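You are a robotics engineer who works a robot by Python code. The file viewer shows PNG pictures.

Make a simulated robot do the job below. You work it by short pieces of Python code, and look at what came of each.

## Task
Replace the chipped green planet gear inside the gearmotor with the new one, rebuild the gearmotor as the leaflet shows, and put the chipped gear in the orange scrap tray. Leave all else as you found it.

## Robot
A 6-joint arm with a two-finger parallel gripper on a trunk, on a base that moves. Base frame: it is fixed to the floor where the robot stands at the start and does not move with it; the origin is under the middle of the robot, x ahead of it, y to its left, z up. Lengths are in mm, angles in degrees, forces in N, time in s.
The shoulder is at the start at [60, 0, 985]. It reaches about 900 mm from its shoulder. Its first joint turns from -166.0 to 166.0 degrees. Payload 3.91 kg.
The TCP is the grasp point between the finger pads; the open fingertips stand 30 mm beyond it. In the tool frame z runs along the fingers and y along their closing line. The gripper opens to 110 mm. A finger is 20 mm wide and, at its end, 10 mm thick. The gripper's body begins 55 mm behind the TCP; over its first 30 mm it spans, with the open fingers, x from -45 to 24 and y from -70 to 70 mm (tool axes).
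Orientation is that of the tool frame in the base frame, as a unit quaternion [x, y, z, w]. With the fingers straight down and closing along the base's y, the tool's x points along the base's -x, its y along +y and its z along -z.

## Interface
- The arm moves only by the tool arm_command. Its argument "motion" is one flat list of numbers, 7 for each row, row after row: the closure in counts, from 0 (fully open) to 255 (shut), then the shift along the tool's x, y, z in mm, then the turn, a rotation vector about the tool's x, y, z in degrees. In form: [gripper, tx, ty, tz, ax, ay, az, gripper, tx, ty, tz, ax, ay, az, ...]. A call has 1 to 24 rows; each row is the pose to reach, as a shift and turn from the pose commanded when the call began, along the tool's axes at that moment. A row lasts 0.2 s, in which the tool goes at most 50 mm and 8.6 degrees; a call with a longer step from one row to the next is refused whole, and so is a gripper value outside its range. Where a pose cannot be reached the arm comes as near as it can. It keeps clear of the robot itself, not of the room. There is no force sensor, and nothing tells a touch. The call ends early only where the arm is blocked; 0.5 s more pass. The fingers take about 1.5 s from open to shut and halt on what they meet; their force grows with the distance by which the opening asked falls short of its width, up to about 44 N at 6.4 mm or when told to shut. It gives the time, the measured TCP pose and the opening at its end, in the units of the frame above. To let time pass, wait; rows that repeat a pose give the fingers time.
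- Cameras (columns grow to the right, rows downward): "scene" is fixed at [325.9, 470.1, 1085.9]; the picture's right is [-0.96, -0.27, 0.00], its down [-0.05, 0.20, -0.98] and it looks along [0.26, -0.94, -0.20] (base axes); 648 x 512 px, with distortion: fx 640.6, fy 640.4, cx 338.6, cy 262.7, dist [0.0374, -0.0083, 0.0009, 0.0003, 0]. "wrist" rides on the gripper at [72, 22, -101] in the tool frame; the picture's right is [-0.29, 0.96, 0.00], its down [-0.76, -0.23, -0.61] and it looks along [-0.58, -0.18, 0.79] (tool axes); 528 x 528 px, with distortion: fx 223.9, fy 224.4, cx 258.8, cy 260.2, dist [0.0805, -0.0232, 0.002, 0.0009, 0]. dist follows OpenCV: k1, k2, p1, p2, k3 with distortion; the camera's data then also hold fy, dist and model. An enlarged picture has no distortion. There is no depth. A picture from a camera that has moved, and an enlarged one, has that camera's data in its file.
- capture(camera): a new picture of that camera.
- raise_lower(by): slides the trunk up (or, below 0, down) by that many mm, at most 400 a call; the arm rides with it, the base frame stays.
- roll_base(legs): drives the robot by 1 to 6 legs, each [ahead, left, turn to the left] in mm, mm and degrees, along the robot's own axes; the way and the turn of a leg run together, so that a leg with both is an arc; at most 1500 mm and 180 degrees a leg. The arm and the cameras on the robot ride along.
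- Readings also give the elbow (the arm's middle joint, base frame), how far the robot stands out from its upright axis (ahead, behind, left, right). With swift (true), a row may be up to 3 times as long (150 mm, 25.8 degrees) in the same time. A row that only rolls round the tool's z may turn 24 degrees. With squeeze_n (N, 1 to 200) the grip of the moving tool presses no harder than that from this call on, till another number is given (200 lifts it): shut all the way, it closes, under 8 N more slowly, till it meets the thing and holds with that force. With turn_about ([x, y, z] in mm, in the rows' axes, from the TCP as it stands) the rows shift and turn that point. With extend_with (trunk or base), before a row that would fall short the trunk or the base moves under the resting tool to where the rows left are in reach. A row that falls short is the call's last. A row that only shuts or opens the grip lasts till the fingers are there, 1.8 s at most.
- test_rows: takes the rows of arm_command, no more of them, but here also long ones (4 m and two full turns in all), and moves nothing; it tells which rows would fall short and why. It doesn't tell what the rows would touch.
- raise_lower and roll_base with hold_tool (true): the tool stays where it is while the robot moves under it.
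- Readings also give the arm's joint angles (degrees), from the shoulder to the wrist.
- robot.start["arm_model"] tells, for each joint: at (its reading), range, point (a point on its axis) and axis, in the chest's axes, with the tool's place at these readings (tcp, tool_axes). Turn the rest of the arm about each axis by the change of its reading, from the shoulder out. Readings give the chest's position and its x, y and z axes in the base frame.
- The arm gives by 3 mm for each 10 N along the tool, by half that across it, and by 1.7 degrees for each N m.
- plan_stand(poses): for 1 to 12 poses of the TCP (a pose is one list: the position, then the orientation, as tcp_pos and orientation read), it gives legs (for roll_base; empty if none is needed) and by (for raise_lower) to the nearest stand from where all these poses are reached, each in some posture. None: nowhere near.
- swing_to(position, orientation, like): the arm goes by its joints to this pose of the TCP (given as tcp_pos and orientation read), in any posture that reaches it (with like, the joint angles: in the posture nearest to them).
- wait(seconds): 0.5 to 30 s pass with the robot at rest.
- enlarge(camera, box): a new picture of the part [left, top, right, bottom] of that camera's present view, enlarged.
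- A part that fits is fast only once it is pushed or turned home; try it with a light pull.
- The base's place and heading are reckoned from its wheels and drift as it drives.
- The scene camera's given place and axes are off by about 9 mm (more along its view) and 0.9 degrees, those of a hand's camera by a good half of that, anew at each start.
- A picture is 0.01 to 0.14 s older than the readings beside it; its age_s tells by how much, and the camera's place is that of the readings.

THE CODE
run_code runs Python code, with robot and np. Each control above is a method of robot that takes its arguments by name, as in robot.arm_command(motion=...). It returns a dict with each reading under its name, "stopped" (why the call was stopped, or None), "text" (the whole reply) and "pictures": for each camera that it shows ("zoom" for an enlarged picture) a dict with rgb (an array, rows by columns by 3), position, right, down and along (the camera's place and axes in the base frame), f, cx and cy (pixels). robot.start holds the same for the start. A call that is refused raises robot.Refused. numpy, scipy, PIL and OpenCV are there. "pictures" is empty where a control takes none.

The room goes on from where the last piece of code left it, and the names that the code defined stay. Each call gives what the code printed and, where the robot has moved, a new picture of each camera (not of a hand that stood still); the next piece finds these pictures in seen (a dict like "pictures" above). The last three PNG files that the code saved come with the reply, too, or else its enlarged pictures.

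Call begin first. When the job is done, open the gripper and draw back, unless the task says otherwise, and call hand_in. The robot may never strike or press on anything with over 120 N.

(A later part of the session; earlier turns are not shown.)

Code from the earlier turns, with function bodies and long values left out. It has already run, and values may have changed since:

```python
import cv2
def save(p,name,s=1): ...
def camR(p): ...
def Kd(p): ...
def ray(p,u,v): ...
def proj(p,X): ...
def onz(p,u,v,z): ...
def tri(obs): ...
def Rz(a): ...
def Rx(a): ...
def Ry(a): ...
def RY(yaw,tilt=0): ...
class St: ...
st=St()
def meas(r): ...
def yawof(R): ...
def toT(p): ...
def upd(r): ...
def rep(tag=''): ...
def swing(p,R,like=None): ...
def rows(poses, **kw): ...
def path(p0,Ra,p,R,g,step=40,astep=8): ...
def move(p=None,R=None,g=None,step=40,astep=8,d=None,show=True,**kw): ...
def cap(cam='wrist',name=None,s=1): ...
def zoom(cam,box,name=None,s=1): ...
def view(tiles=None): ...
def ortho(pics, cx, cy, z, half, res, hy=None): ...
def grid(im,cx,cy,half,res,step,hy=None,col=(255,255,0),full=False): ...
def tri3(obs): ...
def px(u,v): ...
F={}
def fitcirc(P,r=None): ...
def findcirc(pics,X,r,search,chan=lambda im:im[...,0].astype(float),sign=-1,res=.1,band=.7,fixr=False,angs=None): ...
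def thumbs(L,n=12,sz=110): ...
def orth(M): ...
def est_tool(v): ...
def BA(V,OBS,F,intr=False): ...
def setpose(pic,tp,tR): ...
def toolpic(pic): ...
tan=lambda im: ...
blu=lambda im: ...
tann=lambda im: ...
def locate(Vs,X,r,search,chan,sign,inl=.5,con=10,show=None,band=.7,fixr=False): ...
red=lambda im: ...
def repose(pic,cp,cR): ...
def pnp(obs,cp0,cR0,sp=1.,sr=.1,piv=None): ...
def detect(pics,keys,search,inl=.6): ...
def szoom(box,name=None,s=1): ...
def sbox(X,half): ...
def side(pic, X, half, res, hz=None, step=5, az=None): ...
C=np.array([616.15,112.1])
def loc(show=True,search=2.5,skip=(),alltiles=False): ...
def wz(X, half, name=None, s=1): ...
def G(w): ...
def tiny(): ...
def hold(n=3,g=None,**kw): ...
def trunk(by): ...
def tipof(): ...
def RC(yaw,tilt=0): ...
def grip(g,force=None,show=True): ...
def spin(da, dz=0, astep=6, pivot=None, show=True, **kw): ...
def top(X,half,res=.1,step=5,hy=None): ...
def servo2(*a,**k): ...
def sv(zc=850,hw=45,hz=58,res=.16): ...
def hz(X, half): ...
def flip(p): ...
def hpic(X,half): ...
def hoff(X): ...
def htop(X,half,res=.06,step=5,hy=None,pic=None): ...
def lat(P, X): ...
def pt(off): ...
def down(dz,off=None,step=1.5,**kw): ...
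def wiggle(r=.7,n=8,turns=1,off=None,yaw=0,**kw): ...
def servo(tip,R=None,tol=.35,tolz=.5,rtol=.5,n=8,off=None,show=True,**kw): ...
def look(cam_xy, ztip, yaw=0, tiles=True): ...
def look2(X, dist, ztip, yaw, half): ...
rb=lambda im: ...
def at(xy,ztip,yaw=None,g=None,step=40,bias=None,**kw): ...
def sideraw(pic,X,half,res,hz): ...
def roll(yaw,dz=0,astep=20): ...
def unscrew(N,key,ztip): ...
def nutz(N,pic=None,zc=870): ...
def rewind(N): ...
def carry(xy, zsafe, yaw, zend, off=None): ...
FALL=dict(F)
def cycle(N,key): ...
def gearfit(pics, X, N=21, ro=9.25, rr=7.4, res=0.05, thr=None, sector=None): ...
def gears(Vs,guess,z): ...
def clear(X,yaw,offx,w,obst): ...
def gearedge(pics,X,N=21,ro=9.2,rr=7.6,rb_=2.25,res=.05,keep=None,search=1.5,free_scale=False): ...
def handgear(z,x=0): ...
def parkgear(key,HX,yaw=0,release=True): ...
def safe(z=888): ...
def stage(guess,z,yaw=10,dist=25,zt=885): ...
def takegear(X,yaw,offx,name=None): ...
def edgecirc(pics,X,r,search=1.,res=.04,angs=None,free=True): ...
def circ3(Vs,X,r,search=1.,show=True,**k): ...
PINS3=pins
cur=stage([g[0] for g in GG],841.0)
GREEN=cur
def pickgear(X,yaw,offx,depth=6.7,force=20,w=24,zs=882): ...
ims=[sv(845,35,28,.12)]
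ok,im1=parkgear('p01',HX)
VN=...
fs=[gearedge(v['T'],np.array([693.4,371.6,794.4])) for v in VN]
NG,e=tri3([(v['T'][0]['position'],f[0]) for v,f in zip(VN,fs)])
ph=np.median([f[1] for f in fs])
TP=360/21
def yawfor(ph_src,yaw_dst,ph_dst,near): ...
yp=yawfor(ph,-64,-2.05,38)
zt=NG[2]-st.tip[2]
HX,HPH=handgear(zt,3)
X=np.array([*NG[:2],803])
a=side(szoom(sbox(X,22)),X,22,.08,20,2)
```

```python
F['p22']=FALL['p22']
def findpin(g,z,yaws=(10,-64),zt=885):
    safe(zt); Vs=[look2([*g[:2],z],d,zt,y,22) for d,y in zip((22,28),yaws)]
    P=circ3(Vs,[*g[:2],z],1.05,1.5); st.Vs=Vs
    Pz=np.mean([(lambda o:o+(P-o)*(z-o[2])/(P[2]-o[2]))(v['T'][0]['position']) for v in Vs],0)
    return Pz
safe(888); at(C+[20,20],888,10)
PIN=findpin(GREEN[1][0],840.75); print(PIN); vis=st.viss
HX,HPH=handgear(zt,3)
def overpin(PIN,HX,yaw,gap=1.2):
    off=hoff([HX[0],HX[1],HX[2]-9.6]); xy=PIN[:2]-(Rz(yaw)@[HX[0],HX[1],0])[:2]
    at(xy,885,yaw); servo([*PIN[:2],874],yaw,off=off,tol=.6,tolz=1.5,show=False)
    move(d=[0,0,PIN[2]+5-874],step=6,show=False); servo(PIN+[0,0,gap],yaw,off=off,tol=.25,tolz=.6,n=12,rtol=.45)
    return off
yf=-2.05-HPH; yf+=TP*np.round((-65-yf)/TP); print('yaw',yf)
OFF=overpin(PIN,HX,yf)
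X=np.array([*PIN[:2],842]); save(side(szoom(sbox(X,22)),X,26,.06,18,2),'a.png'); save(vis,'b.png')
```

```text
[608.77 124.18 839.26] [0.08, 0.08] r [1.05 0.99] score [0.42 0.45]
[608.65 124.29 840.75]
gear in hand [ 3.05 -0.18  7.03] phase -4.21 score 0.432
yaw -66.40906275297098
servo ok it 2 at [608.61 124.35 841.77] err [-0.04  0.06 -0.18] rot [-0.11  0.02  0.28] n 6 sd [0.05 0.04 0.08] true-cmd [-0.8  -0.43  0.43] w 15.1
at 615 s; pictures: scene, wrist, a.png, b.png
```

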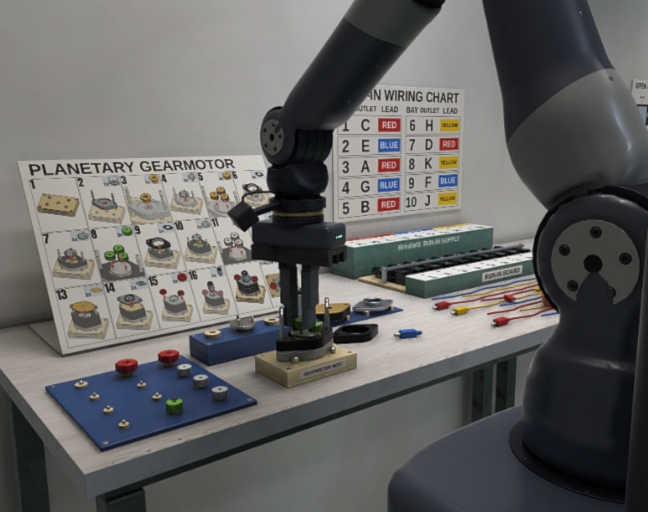

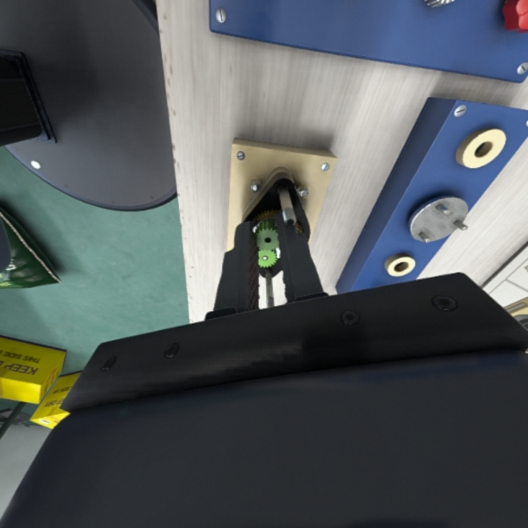

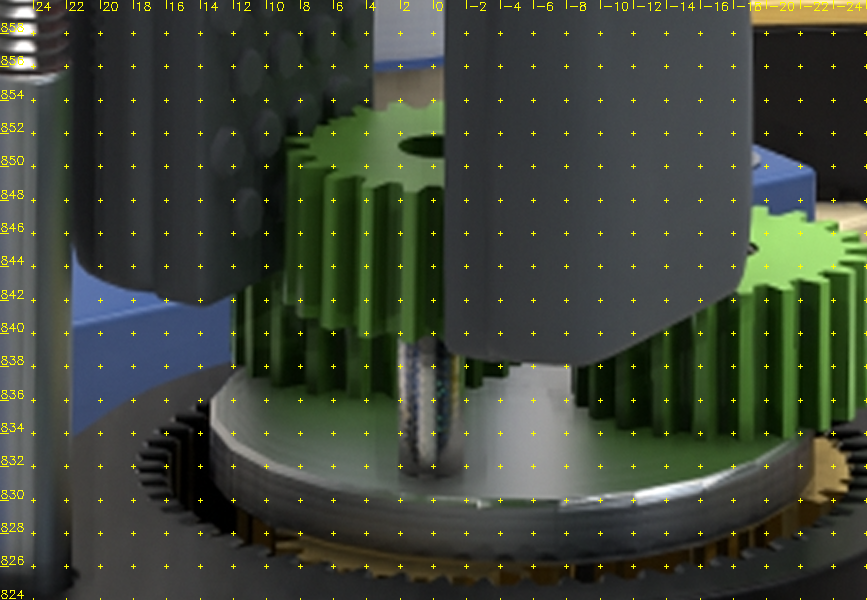

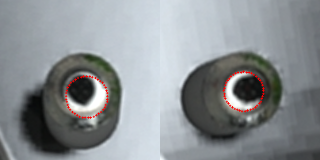

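```python
def seat(PIN,off,zseat,first=3.5):
    q=down(first,off,step=first)
    if q[2]>PIN[2]-1.3:
        q=down(1.5,off)
        if q[2]>PIN[2]-1.6: print('blocked?'); return False
    q=down(max(q[2]-zseat-2,.8),off,step=2)
    q=down(max(min(q[2]-zseat,3)+.7,.8),off)
    return q[2]<zseat+.5
move(d=[.1,.15,0],show=False)
ok=seat(PIN,OFF,831.4); print(ok)
handgear(zt,3)
save(side(szoom(sbox(X,22)),X,26,.08,18,2),'a.png')
```

```text
down 3.5: at [608.48 123.73 837.72] true-cmd [-0.99 -1.21 -0.13] rot [-0.11  0.09  0.28] n 6 w 15.1
down 4.317408686190561: at [608.88 124.61 833.66] true-cmd [-0.63 -0.32  0.13] rot [-0.12  0.03  0.28] n 6 w 15.1
down 2.959158145087213: at [608.23 125.2  831.45] true-cmd [-1.27  0.29  0.88] rot [-0.15  0.04  0.27] n 6 w 15.1
True
gear in hand [ 3.08 -0.18  7.03] phase -4.20 score 0.547
at 617 s; pictures: scene, wrist, a.png
```

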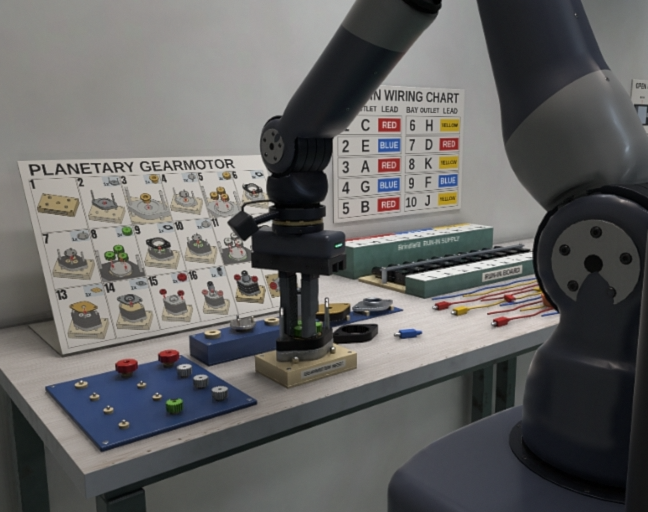

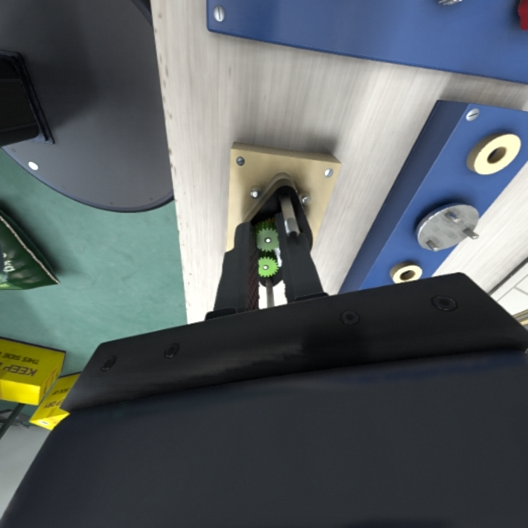

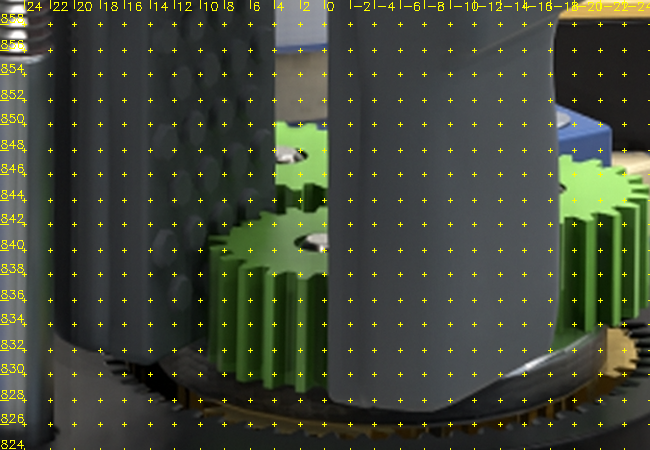

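```python
servo([609.2,124.3,831.5],yf,off=OFF,tol=.35,tolz=.5,n=5,rtol=.7)
grip(G(21.5)); move(d=[0,0,12],step=3,show=False); move(d=[0,0,42],step=8,show=False)
def survey(z,guess,yaws=(90,10,-70),zt=882):
    safe(zt); Vs=[look2([*C,z],d,zt,y,50) for d,y in zip((15,20,25),yaws)]; out=[]
    for g in guess:
        fs=[gearedge(v['T'],np.array([*g[:2],z])) for v in Vs]
        X,e=tri3([(v['T'][0]['position'],f[0]) for v,f in zip(Vs,fs)]); print('gear',X,e,'phase',np.array([f[1] for f in fs])); out.append((X,np.median([f[1] for f in fs])))
    cen=None
    if len(out)==3:
        cen=np.mean([g[0] for g in out],0); print('centre',cen,[(float(np.degrees(np.arctan2(*(g[0]-cen)[1::-1])).round(2)),float(np.linalg.norm(g[0]-cen).round(2))) for g in out])
    S_=[circ3(Vs,[*g,871],2.0,1.8) for g in [(615.9,148.7),(617,76.9)]]
    sc=(S_[0]+S_[1])/2; sy=np.degrees(np.arctan2(S_[1][0]-S_[0][0],S_[0][1]-S_[1][1])); print('studs centre',sc,'yaw %.2f'%sy,'span %.2f'%np.linalg.norm(S_[0]-S_[1]))
    st.Vs=Vs; return out,cen,sc,sy
G2,cen,SC,SY=survey(841.,[g[0] for g in GREEN])
save(grid(ortho(st.Vs[0]['T'],*C,841.0,28,.08,46),*C,28,.08,5,46),'a.png')
```

```text
servo ok it 4 at [609.09 124.58 831.44] err [-0.11  0.28 -0.06] rot [-0.18 -0.    0.28] n 6 sd [0.04 0.03 0.08] true-cmd [-1.4  -0.15  0.28] w 15.1
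grip 21.2
gear [629.52 114.26 841.  ] [0.02, 0.03, 0.02] phase [-0.13 -0.22 -0.31]
gear [609.18 124.59 841.25] [0.02, 0.02, 0.01] phase [-1.81 -1.8  -1.52]
gear [610.75 101.72 841.21] [0.02, 0.03, 0.03] phase [-0.34 -0.37 -0.28]
centre [616.49 113.52 841.15] [(3.25, 13.06), (123.43, 13.26), (-115.9, 13.12)]
[615.81 147.79 873.97] [0.06, 0.57, 0.59] r [2.01 1.97 2.08] score [0.26 0.18 0.3 ]
[617.12  76.98 870.91] [0.04, 0.03, 0.05] r [2.04 2.08 1.91] score [0.33 0.43 0.32]
studs centre [616.47 112.39 872.44] yaw 1.06 span 70.89
at 632 s; pictures: scene, wrist, a.png
```

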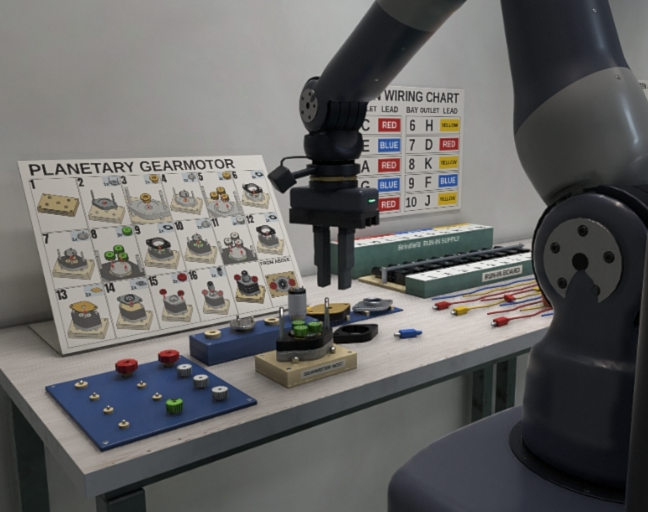

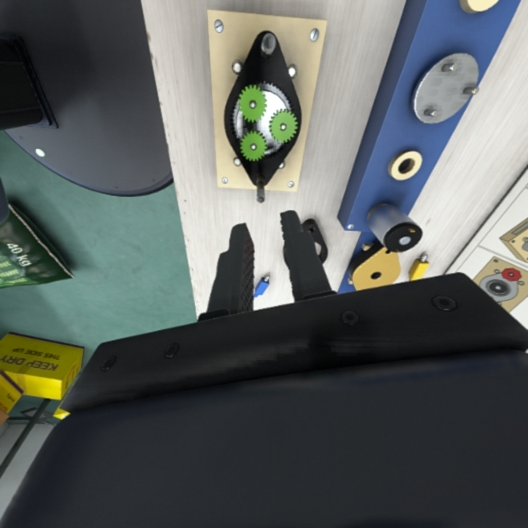

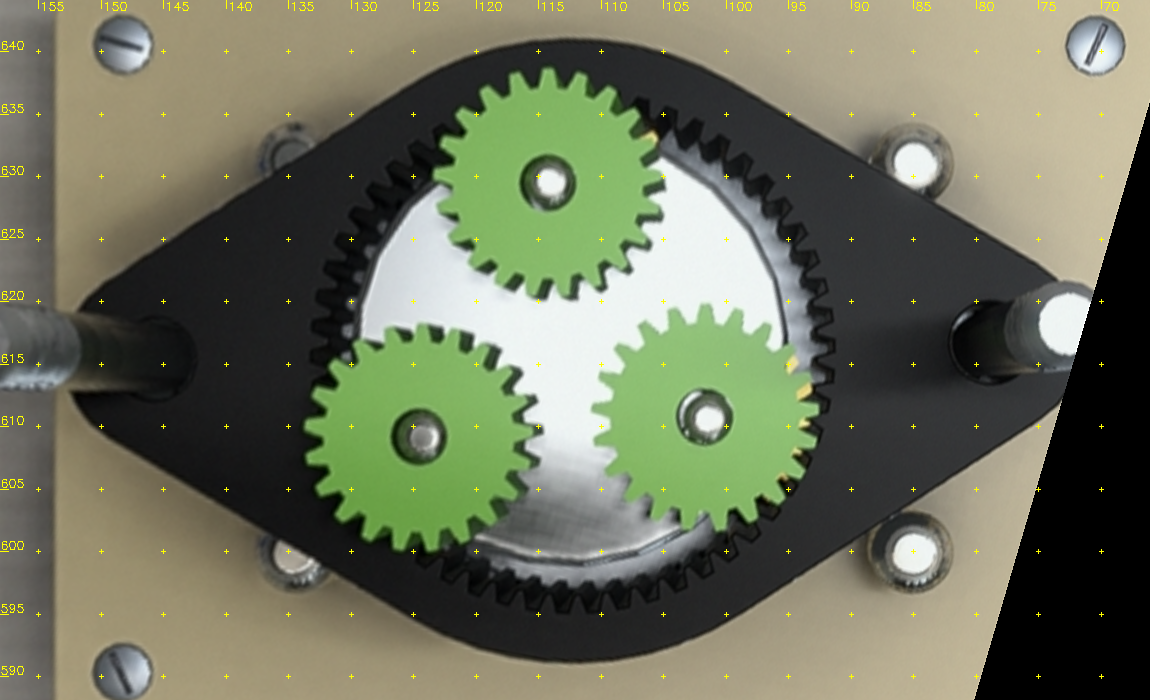

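```python
def studs(Vs,guess=((615.9,148.8),(617,76.9))):
    S_=[];vis=[]
    for g in guess:
        fs=[]
        for v in Vs:
            X,r_,sc=edgecirc(v['T'],np.array([*g,871.]),2.0,1.8,free=False); fs.append(X[:2]); vis.append(cv2.resize(st.vis,(140,140)))
        fs=np.array(fs); print('stud',fs.ravel()); S_.append(np.median(fs,0))
    sc=(S_[0]+S_[1])/2; sy=np.degrees(np.arctan2(S_[1][0]-S_[0][0],S_[0][1]-S_[1][1])); print('studs centre',sc,'yaw %.2f'%sy,'span %.2f'%np.linalg.norm(S_[0]-S_[1]))
    st.viss=np.hstack(vis); return sc,sy
SC,SY=studs(st.Vs); save(st.viss,'b.png')
VR=[look2([680,-24.4,792],d,885,y,50) for d,y in ((30,10),(30,50))]; print([v['n'] for v in VR])
H=[circ3(VR,[680,-24.4+s*36,792.4],3.55,1.8) for s in (1,-1)]; RC_=(H[0]+H[1])/2; RYW=np.degrees(np.arctan2(H[1][0]-H[0][0],H[0][1]-H[1][1])); print(RC_,RYW,np.linalg.norm(H[0]-H[1]))
save(grid(ortho(VR[0]['T'],*RC_,30,.12,48),*RC_[:2],30,.12,10,48),'a.png')
```

```text
stud [615.84 148.85 615.8  148.89 616.56 147.81]
stud [617.16  77.01 617.1   77.04 617.04  76.95]
studs centre [616.47 112.93] yaw 1.01 span 71.84
[5, 8]
[679.69  11.49 792.24] [0.0, 0.0] r [3.49 3.48] score [0.41 0.38]
[679.57 -60.3  794.38] [0.0, 0.0] r [3.59 3.57] score [0.33 0.37]
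[679.63 -24.41 793.31] -0.10101160435821897 71.81736070382566
at 636 s; pictures: scene, wrist, b.png, a.png
```

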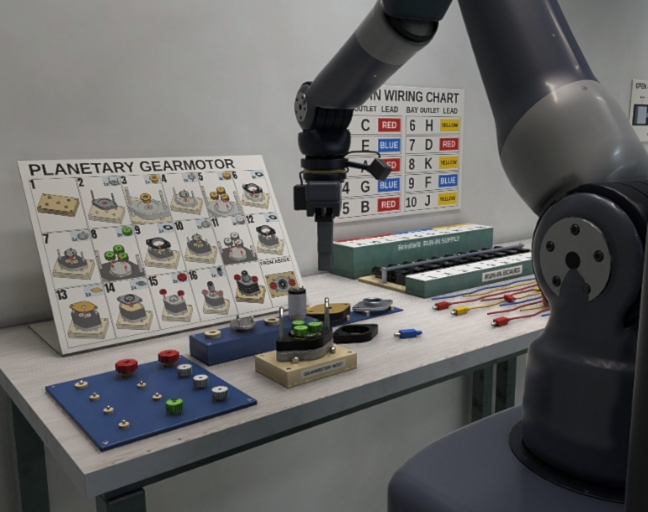

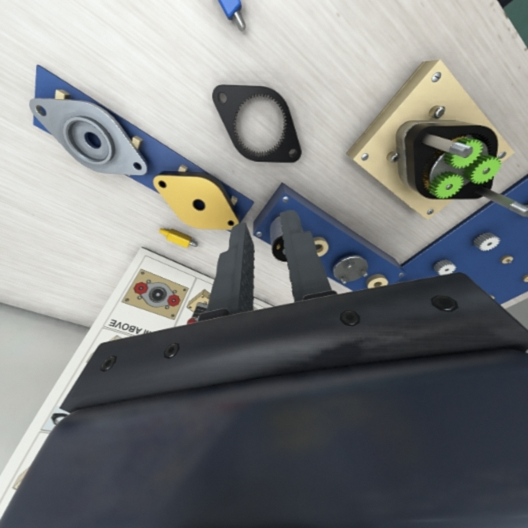

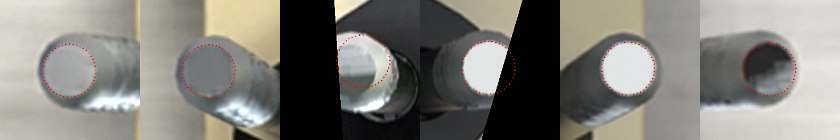

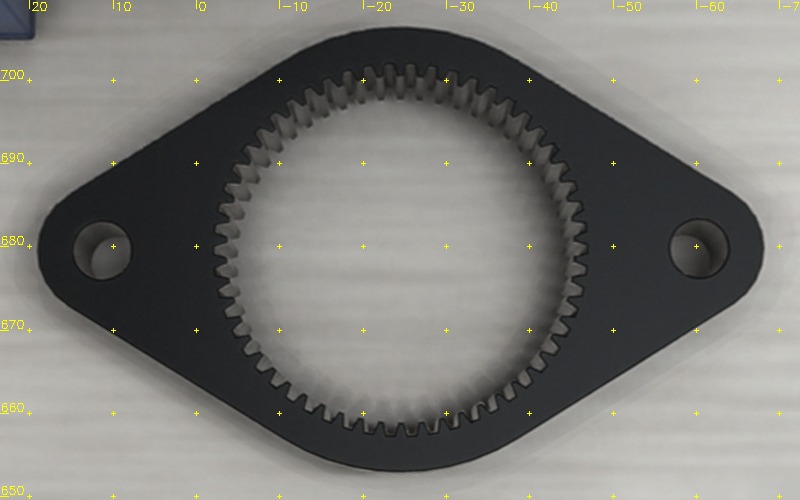

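```python
def pickplate(xy,ztip,yaw=90,w=66,force=30):
    safe(885); at(xy,max(885,tipof()[2]),yaw,G(w)); at(xy,ztip+25,yaw,step=20); 
    servo([xy[0],xy[1],ztip+20],yaw,tol=.6,tolz=1,show=False); move(d=[0,0,-20],step=5,show=False)
    servo([xy[0],xy[1],ztip],yaw,tol=.45,tolz=.6); grip(255,force); loc()
def handplate(z0,r=3.55,span=72.):
    pics=[hpic([x,0,z0],10) for x in (-36,36)]; z=z0
    for it in range(2):
        H=[];vis=[]
        for p,x in zip(pics,(-36,36)):
            X,r_,sc=edgecirc(p,np.array([x,0,z]),r,2.2,free=False); H.append(X); vis.append(cv2.resize(st.vis,(200,200)))
        s=np.linalg.norm(H[1]-H[0]); cam=pics[0]['position']; H=[cam+(h-cam)*span/s for h in H]; z=H[0][2]
    c=(H[0]+H[1])/2; yw=np.degrees(np.arctan2(H[1][1]-H[0][1],H[1][0]-H[0][0])); print('plate in hand',c,'yaw %.2f'%yw); st.viss=np.hstack(vis)
    return c,yw
pickplate([679.6,-24.4],783.4)
move(d=[0,0,30],step=6,show=False); safe(895)
HC,HY=handplate(9.0); save(st.viss,'b.png')
save(htop([0,0,HC[2]],46,.1,5,30),'a.png')
```

```text
NO LANDMARKS
NO LANDMARKS
NO LANDMARKS
NO LANDMARKS
servo ok it 3 at [679.27 -24.5  783.47] err [-0.33 -0.1   0.07] rot [-0.01  0.15 -0.19] n 0 sd [1. 1. 1.] true-cmd [-0.72 -0.16 -0.25] w 66.3
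grip 52.9
NO LANDMARKS
loc tip [679.38 -24.3  783.61] yaw 89.84 | true-cmd [-0.54  0.04 -0.11] rot [ 0.01  0.27 -0.16] n 0 maxerr 0.00 sd [1. 1. 1.] w 52.9
plate in hand [ 0.74 -0.01  8.  ] yaw 0.32
at 647 s; pictures: scene, wrist, b.png, a.png
```

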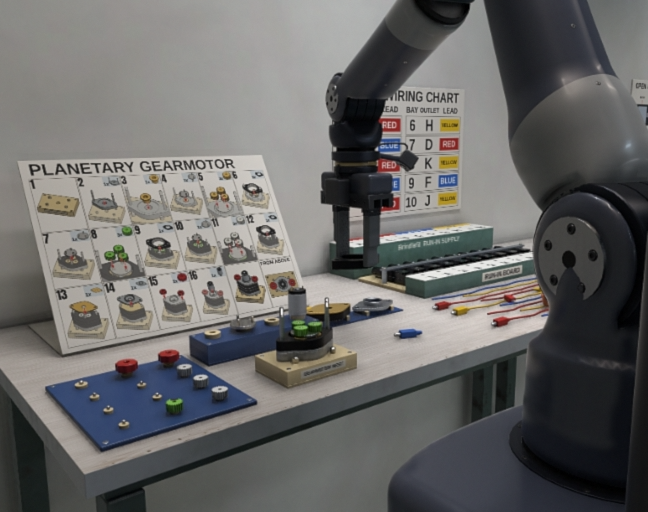

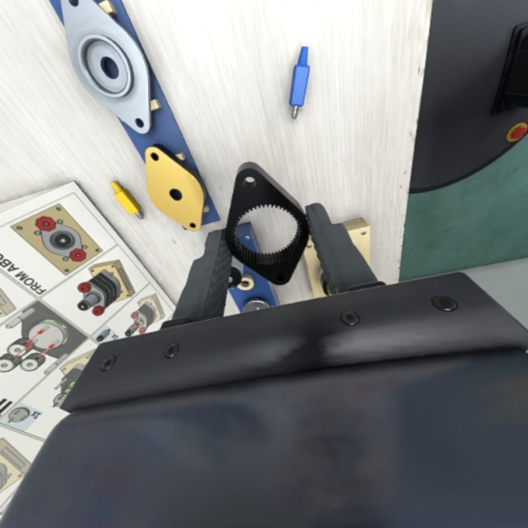

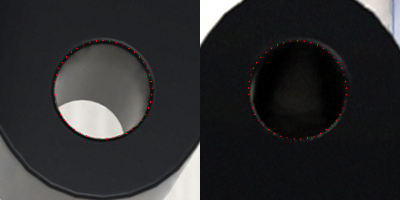

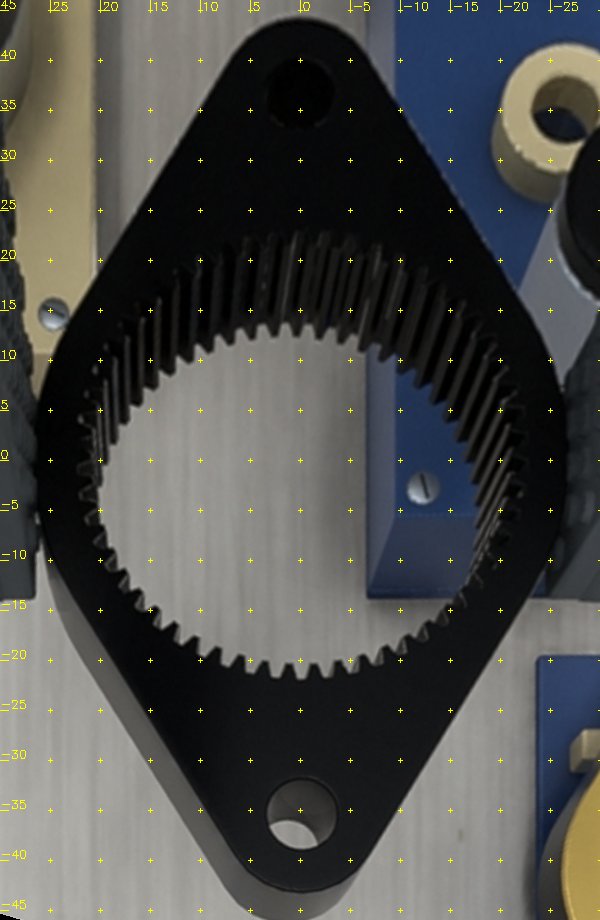

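```python
def overstuds(HC,HY,th,SC,SY,gap=1.2):
    off=hoff([HC[0],HC[1],HC[2]-th]); yaw=90+SY-HY
    carry([SC[0],SC[1]],895,yaw,871+8-(HC[2]-th),off)
    servo([SC[0],SC[1],870.8+gap],yaw,off=off,tol=.3,tolz=.6,n=12,rtol=.35)
    return off
HC=np.array([.6,0,8.25]); OFF=overstuds(HC,HY,13.6,SC,SY)
ims=[sv(868,45,25,.12)]
q=down(4,OFF,step=4)
if q[2]<869:
    q=down(12,OFF,step=3); q=down(q[2]-843,OFF,step=3)
ims.append(sv(850,45,25,.12)); save(np.hstack(ims),'a.png')
save(htop([0,0,841.1-st.tip[2]],28,.07,5),'b.png')
```

```text
servo ok it 5 at [616.69 113.   871.67] err [ 0.22  0.07 -0.33] rot [-0.28  0.09  0.01] n 7 sd [0.07 0.06 0.11] true-cmd [-0.91  0.08 -0.79] w 52.9
down 4: at [616.17 112.8  868.04] true-cmd [-1.4  -0.15 -0.42] rot [-0.25  0.14  0.03] n 7 w 52.9
down 12: at [616.29 112.59 856.2 ] true-cmd [-1.29 -0.35 -0.26] rot [-0.26  0.12  0.02] n 6 w 52.9
down 13.199127577025934: at [616.08 112.34 843.38] true-cmd [-1.51 -0.64  0.12] rot [-0.2   0.11  0.  ] n 6 w 52.9
at 655 s; pictures: scene, wrist, a.png, b.png
```

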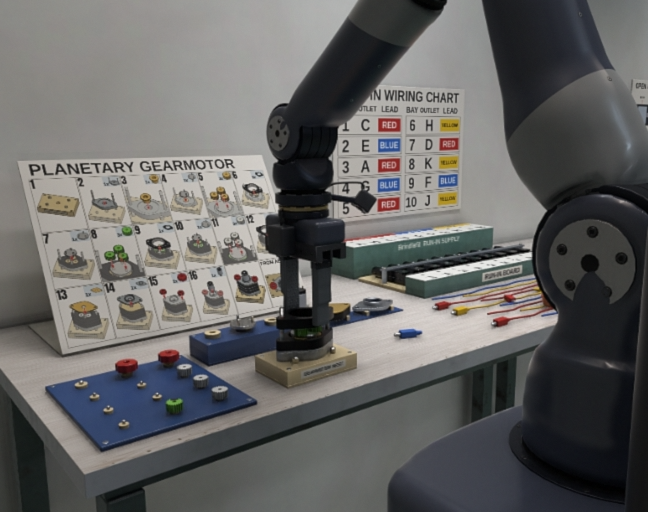

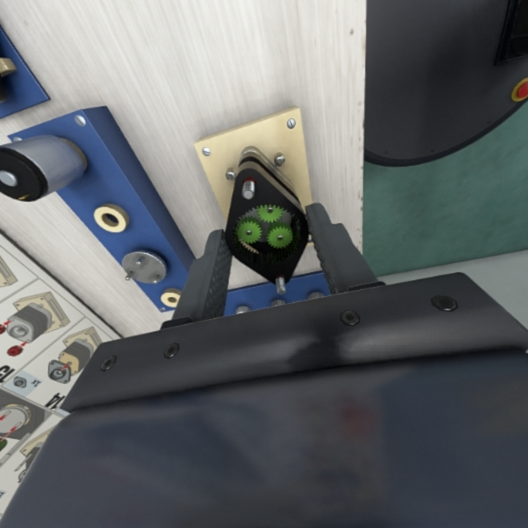

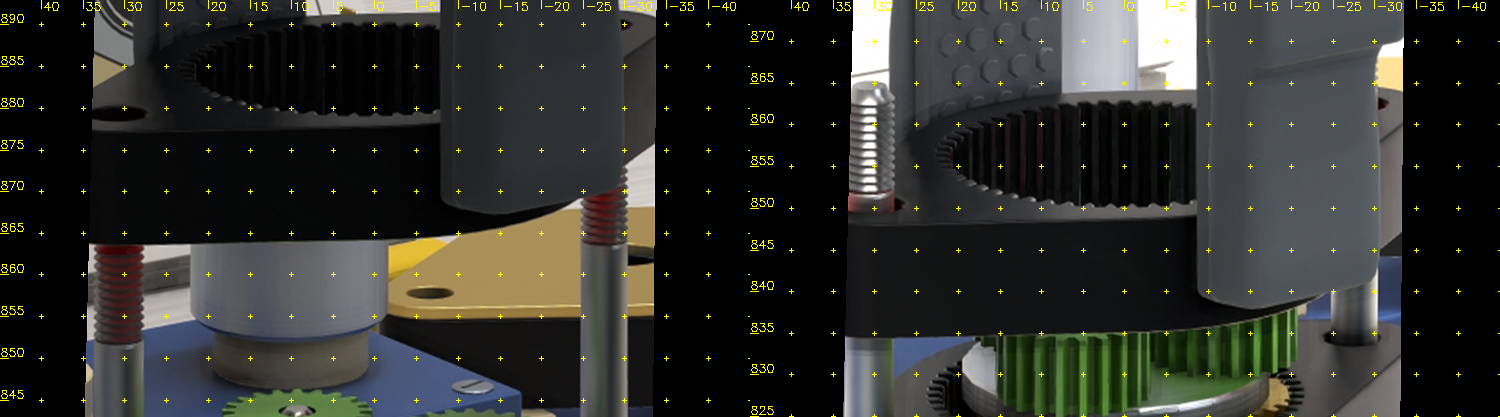

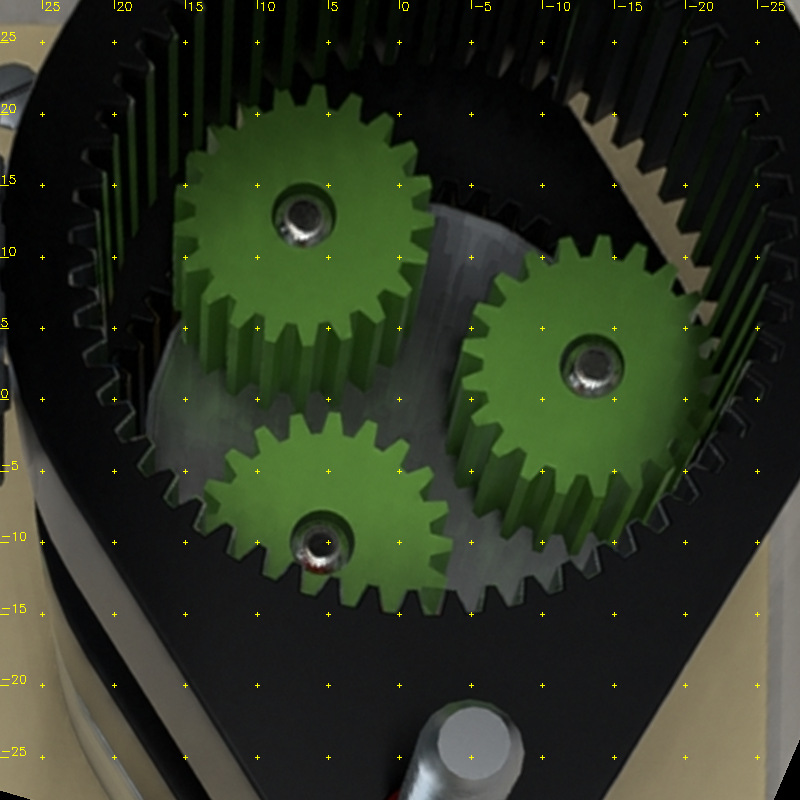

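```python
servo([616.5,113.25,842.2],st.want,off=OFF,tol=.3,tolz=.6,n=6,rtol=.5)
q=down(3.5,OFF,step=1.8)
if q[2]<840:
    q=down(5,OFF); q=down(max(q[2]-827.7-1.5,1),OFF); q=down(max(min(q[2]-827.7,2.5)+1,.8),OFF)
save(sv(840,45,40,.12),'a.png')
```

```text
servo NOT ok it 6 at [616.82 113.17 841.01] err [ 0.32 -0.08 -1.19] rot [-0.24  0.11  0.02] n 6 sd [0.05 0.04 0.11] true-cmd [-0.8  -0.43 -0.58] w 52.9
down 3.5: at [616.81 113.38 837.79] true-cmd [-0.84 -0.2  -0.3 ] rot [-0.29  0.06  0.02] n 7 w 52.9
down 5: at [616.54 113.38 833.09] true-cmd [-1.1  -0.19 -0.  ] rot [-0.3   0.07  0.01] n 7 w 52.9
down 3.8915166417133378: at [616.17 113.38 829.6 ] true-cmd [-1.48 -0.21  0.4 ] rot [-0.28  0.07 -0.01] n 7 w 52.9
down 2.9039552160747917: at [616.22 113.1  828.07] true-cmd [-1.45 -0.53  1.77] rot [-0.19  0.03  0.02] n 7 w 52.9
at 661 s; pictures: scene, wrist, a.png
```

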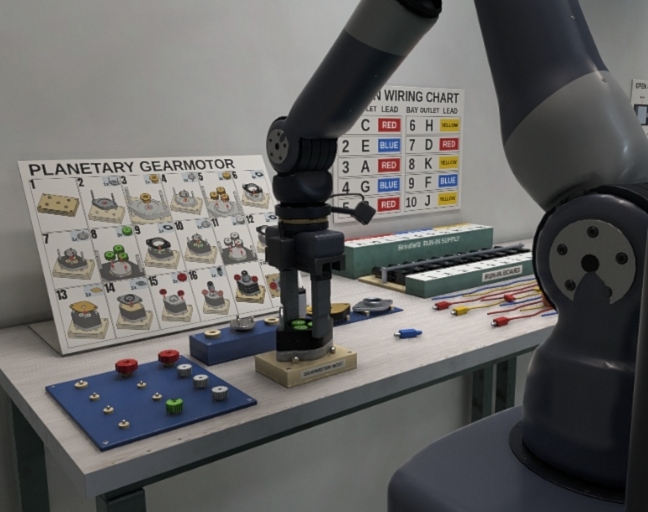

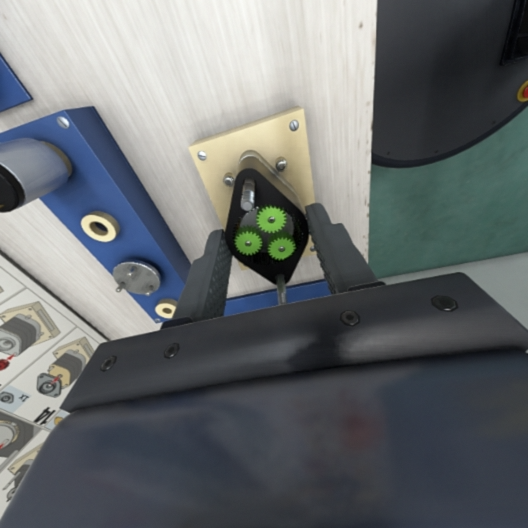

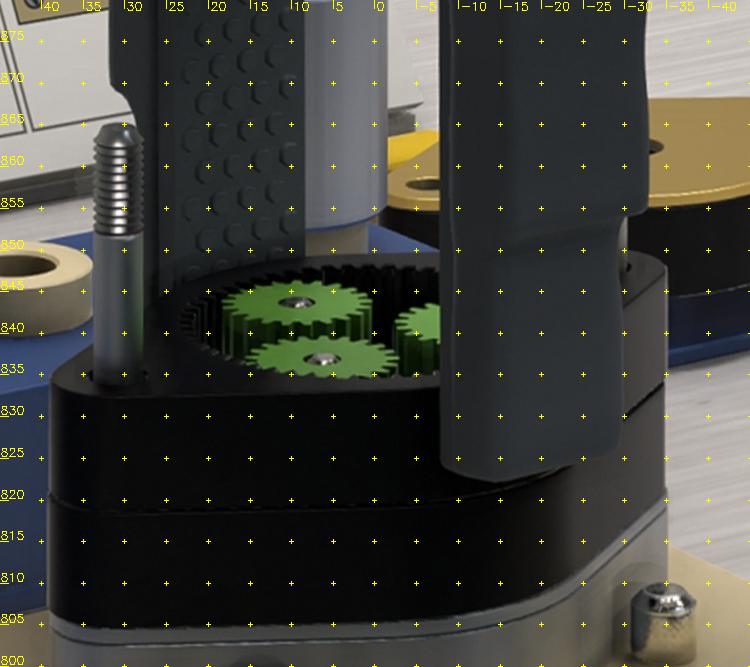

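```python
move(d=[0,0,1.0],show=False); grip(G(66)); move(d=[0,0,15],step=5,show=False); move(d=[0,0,38],step=10,show=False)
def survey(z,guess,yaws=(90,10,-70),zt=882):
    safe(zt); Vs=[look2([*C,(z+871)/2],d,zt,y,54) for d,y in zip((15,20,25),yaws)]; out=[]
    for g in guess:
        fs=[gearedge(v['T'],np.array([*g[:2],z])) for v in Vs]
        X,e=tri3([(v['T'][0]['position'],f[0]) for v,f in zip(Vs,fs)]); print('gear',X,e,'phase',np.array([f[1] for f in fs])); out.append((X,np.median([f[1] for f in fs])))
    cen=None
    if len(out)==3:
        cen=np.mean([g[0] for g in out],0); print('centre',cen,[(float(np.degrees(np.arctan2(*(g[0]-cen)[1::-1])).round(2)),float(np.linalg.norm(g[0]-cen).round(2))) for g in out])
    sc,sy=studs(Vs); st.Vs=Vs; return out,cen,sc,sy
G2,cen,SC,SY=survey(841.,[g[0] for g in G2])
z=wz([*C,841],28)
save(grid(ortho(z,*C,841.1,27,.06),*C,27,.06,5),'a.png')
```

```text
grip 65.7
gear [629.53 114.29 840.7 ] [0.03, 0.03, 0.03] phase [-0.02  0.06 -0.07]
gear [609.15 124.56 840.92] [0.03, 0.05, 0.03] phase [-1.42 -1.4  -1.42]
gear [610.69 101.71 840.8 ] [0.03, 0.03, 0.01] phase [-0.54 -0.42 -0.4 ]
centre [616.46 113.52 840.81] [(3.37, 13.09), (123.49, 13.24), (-116.02, 13.14)]
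stud [615.89 148.83 615.86 148.86 615.03 149.59]
stud [617.04  76.96 617.    77.02 616.88  77.04]
studs centre [616.43 112.94] yaw 0.91 span 71.85
at 670 s; pictures: scene, wrist, a.png
```

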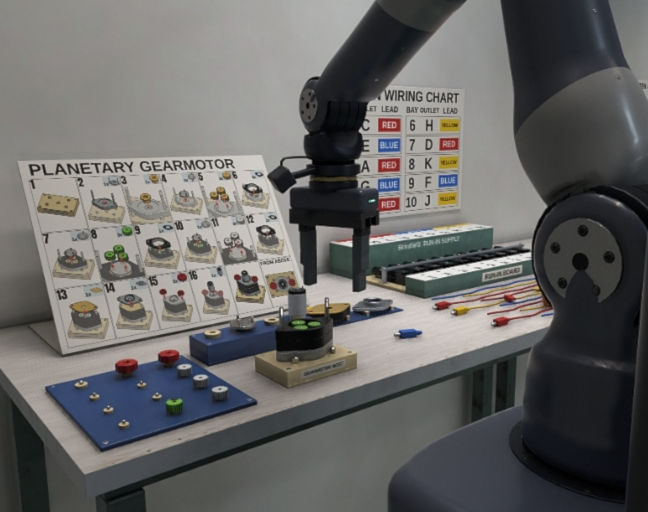

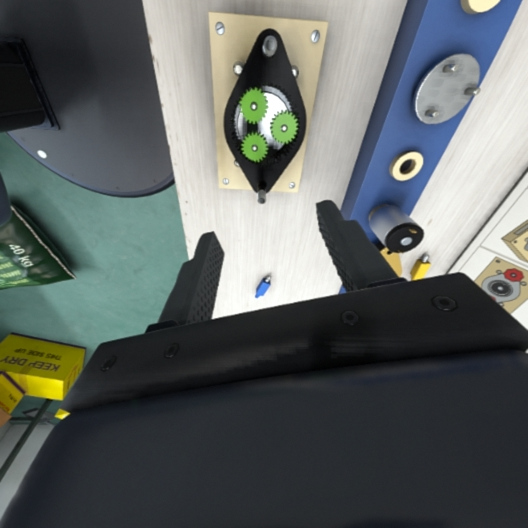

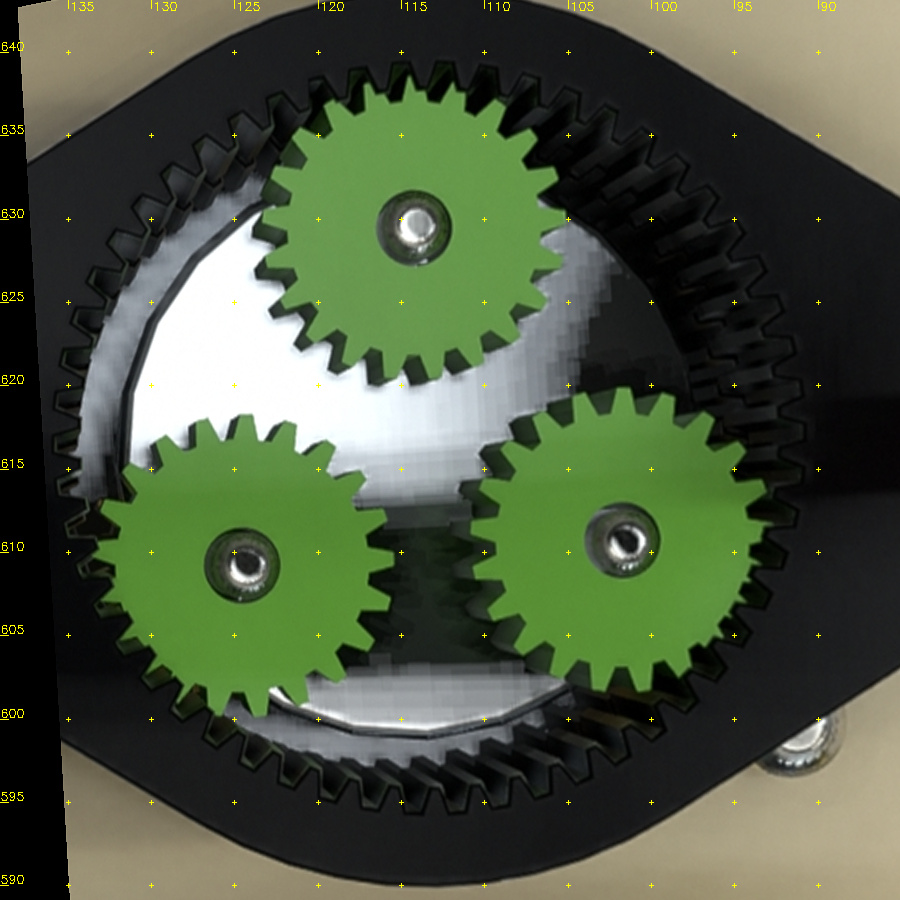

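```python
P=FALL['s1']['X']
safe(888); at(P,888,90,G(46)); at(P,838,90,step=20); servo([P[0],P[1],832],90,tol=.6,tolz=1,show=False)
move(d=[0,0,-15],step=4,show=False); servo([P[0]-.1,P[1]+.1,816.8],90,tol=.35,tolz=.35,n=10)
grip(255,25); loc(); zp=(815.6+13.4)-st.tip[2]; print(zp)
down(-5,step=1.5); down(-10,step=2)
def handcarrier(zp):
    hp_=hpic([0,0,zp-3],22); hv=[dict(T=[hp_])]; hpins=[]
    for a in (2.85,122.85,242.85):
        g=13.2*np.array([np.cos(np.radians(a-90)),np.sin(np.radians(a-90))]); hpins.append(circ3(hv,[g[0],g[1],zp],1.05,1.5))
    hc=np.mean(hpins,0); an=[float(np.degrees(np.arctan2(*(g-hc)[1::-1]))) for g in hpins]; print(hc,np.array(an),np.array([np.linalg.norm(g-hc) for g in hpins]))
    st.hp=hp_; return hc,np.mean([an[0],an[1]-120,an[2]-240])
hc,ha=handcarrier(zp); print(ha)
X=np.array([*st.tip[:2],st.tip[2]-2]); a=side(szoom(sbox(X,24)),X,26,.08,21,2)
save(np.hstack([a,htop([0,0,zp],21,.08,pic=st.hp)]),'a.png'); print(st.tip)
```

```text
servo ok it 5 at [735.96 135.86 816.83] err [-0.2  -0.27  0.03] rot [-0.13 -0.12 -0.13] n 7 sd [0.01 0.02 0.04] true-cmd [-1.29 -0.55 -0.14] w 46.1
grip 35.7
loc tip [736.05 135.85 816.83] yaw 89.87 | true-cmd [-1.09 -0.49 -0.14] rot [-0.26  0.11 -0.13] n 6 maxerr 0.08 sd [0.02 0.02 0.04] w 35.7
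12.172960783603344
down -5: at [736.1  136.04 821.7 ] true-cmd [-1.04 -0.3  -0.27] rot [-0.26  0.1  -0.12] n 6 w 35.7
down -10: at [735.37 135.41 832.49] true-cmd [-1.76 -0.93  0.52] rot [-0.25  0.12 -0.13] n 6 w 35.7
[  1.16 -13.42  12.17] 0 r [1.01] score [0.33]
[11.6   6.89 12.17] 0 r [1.05] score [0.33]
[-11.31   5.83  12.17] 0 r [0.9] score [0.5]
[ 0.48 -0.23 12.17] [-87.07  32.65 152.8 ] [13.2  13.21 13.26]
-87.20655504171548
[735.37 135.41 832.49]
at 685 s; pictures: scene, wrist, a.png
```

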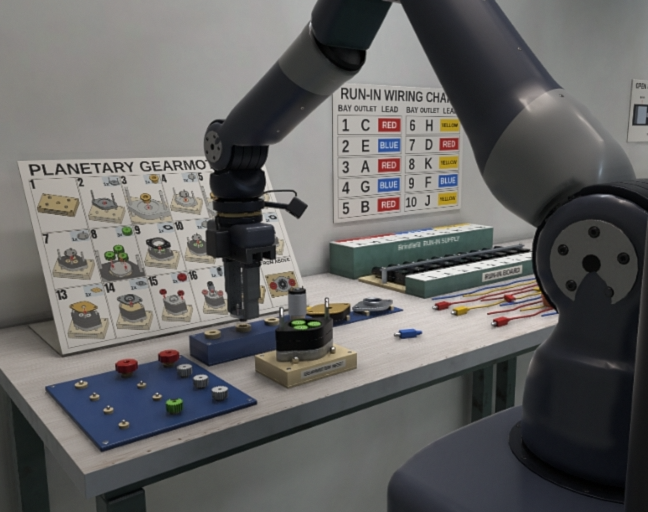

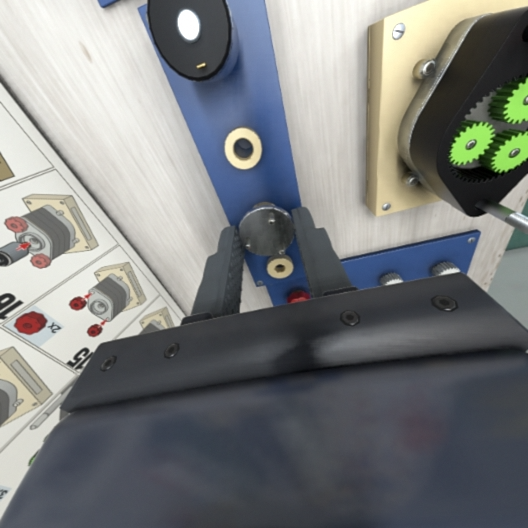

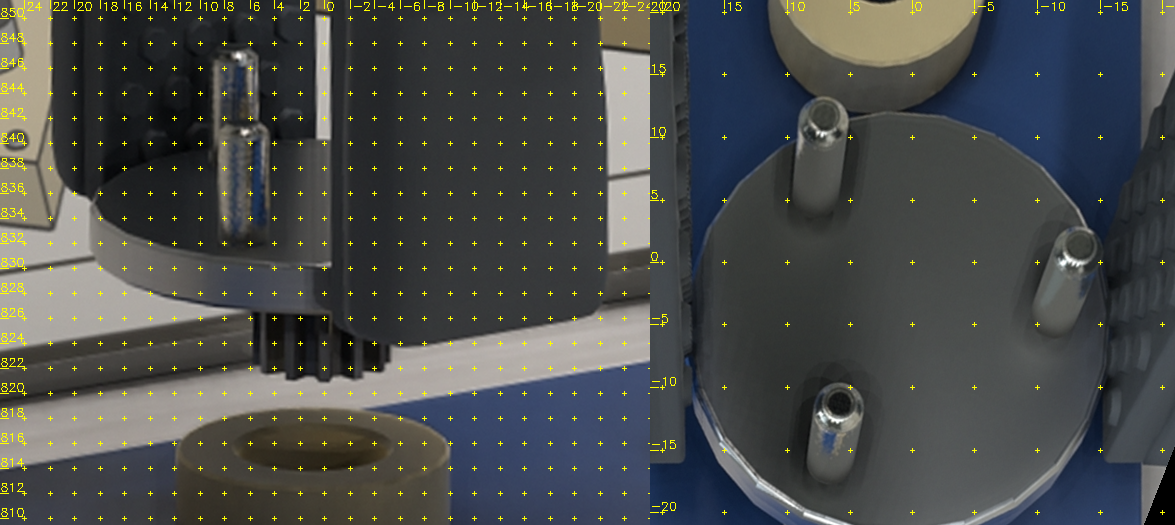

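```python
F['s1']=FALL['s1']
OFF=hoff([hc[0],hc[1]+.1,-10.3]); T_=np.array([616.46,113.45,841.])
carry(T_,895,89.8,885,OFF)
servo([*T_[:2],872],89.8,off=OFF,tol=.7,tolz=1.5,show=False); move(d=[0,0,-26],step=6,show=False)
servo(T_+[0,0,1.3],89.8,off=OFF,tol=.25,tolz=.6,n=12,rtol=.45)
ims=[sv(848,35,28,.11)]
q=down(3.6,OFF,step=3.6)
if q[2]<839.8:
    q=down(max(q[2]-832-2,1),OFF); q=down(max(min(q[2]-832,2.5)+.6,.8),OFF)
ims.append(sv(848,35,28,.11)); save(np.hstack(ims),'a.png'); print(st.tip)
```

```text
servo ok it 1 at [616.46 113.22 841.83] err [-0.   -0.23 -0.47] rot [-0.26  0.14  0.05] n 7 sd [0.05 0.05 0.11] true-cmd [-2.31 -0.55  0.62] w 35.7
down 3.6: at [616.42 112.79 837.97] true-cmd [-2.35 -0.96  0.37] rot [-0.28  0.13  0.04] n 7 w 35.7
down 3.9700492659331985: at [616.08 112.85 834.12] true-cmd [-2.7  -0.94  0.49] rot [-0.24  0.12  0.06] n 7 w 35.7
down 2.7202057928848036: at [616.91 113.32 832.18] true-cmd [-1.88 -0.44  1.27] rot [-0.26  0.1   0.05] n 7 w 35.7
[616.79 112.89 842.48]
at 695 s; pictures: scene, wrist, a.png
```

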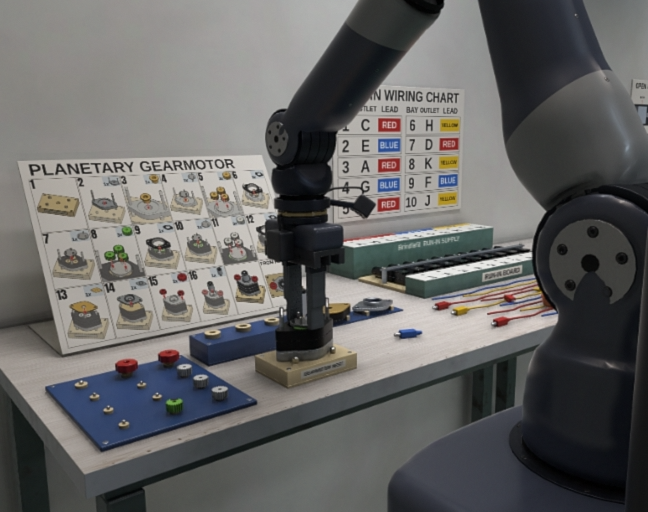

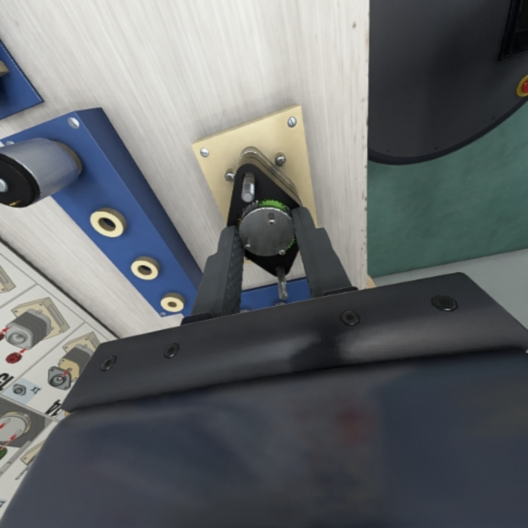

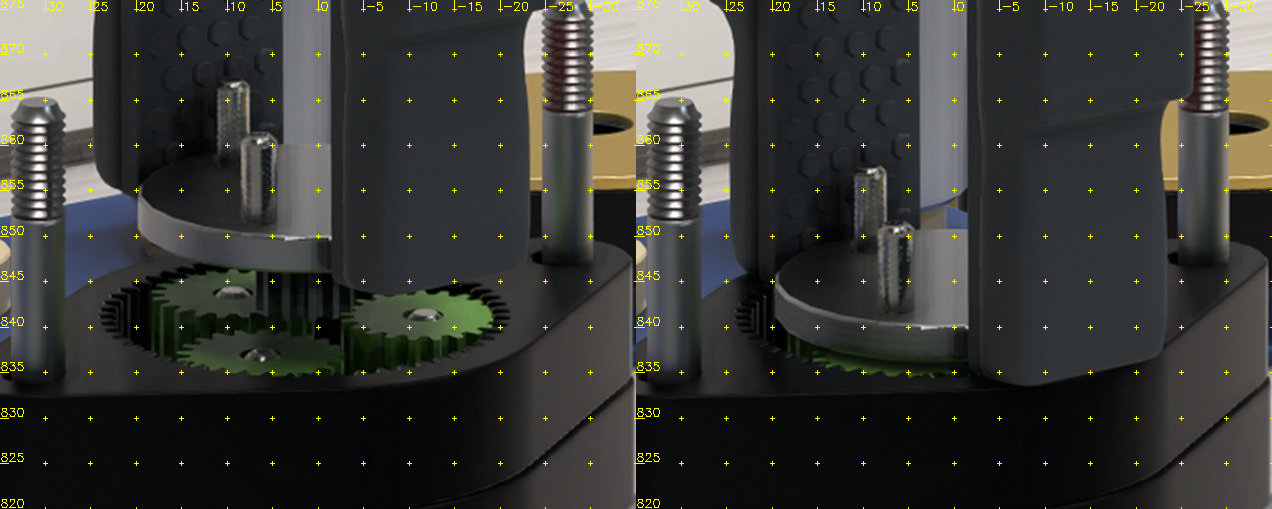

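```python
servo([616.45,113.25,832.3],89.8,off=OFF,tol=.25,tolz=.5,n=6,rtol=.6)
grip(G(45)); move(d=[0,0,16],step=4,show=False); move(d=[0,0,28],step=10,show=False)
def pinsurvey(guess,z=854.5,yaws=(90,10,-70),zt=885):
    safe(zt); Vs=[look2([*C,z],d,zt,y,28) for d,y in zip((15,20,25),yaws)]; out=[]; vis=[]
    for g in guess:
        fs=[]
        for v in Vs:
            X,r_,sc=edgecirc(v['T'],np.array([*g[:2],z]),1.05,1.5,free=False); fs.append(X); vis.append(cv2.resize(st.vis,(130,130)))
        P,e=tri3([(v['T'][0]['position'],f) for v,f in zip(Vs,fs)]); m=np.median(fs,0); print('pin',m,'tri',P,e); out.append(m)
    st.viss=np.hstack(vis); st.Vs=Vs; return out
PINS=pinsurvey(PINS3); cen=np.mean(PINS,0); print(cen,[float(np.degrees(np.arctan2(*(g-cen)[1::-1])).round(2)) for g in PINS]); save(st.viss,'a.png')
```

```text
servo ok it 5 at [616.36 113.05 832.06] err [-0.09 -0.2  -0.24] rot [-0.12 -0.03  0.06] n 8 sd [0.05 0.04 0.1 ] true-cmd [-1.69 -0.4  -0.38] w 35.7
grip 44.0
pin [629.59 113.52 854.5 ] tri [629.51 113.53 855.4 ] [0.18, 0.17, 0.05]
pin [609.1  123.76 854.5 ] tri [609.08 123.78 854.29] [0.12, 0.17, 0.14]
pin [610.35 101.07 854.5 ] tri [610.3  101.07 854.4 ] [0.07, 0.09, 0.15]
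[616.35 112.78 854.5 ] [3.18, 123.44, -117.1]
at 706 s; pictures: scene, wrist, a.png
```

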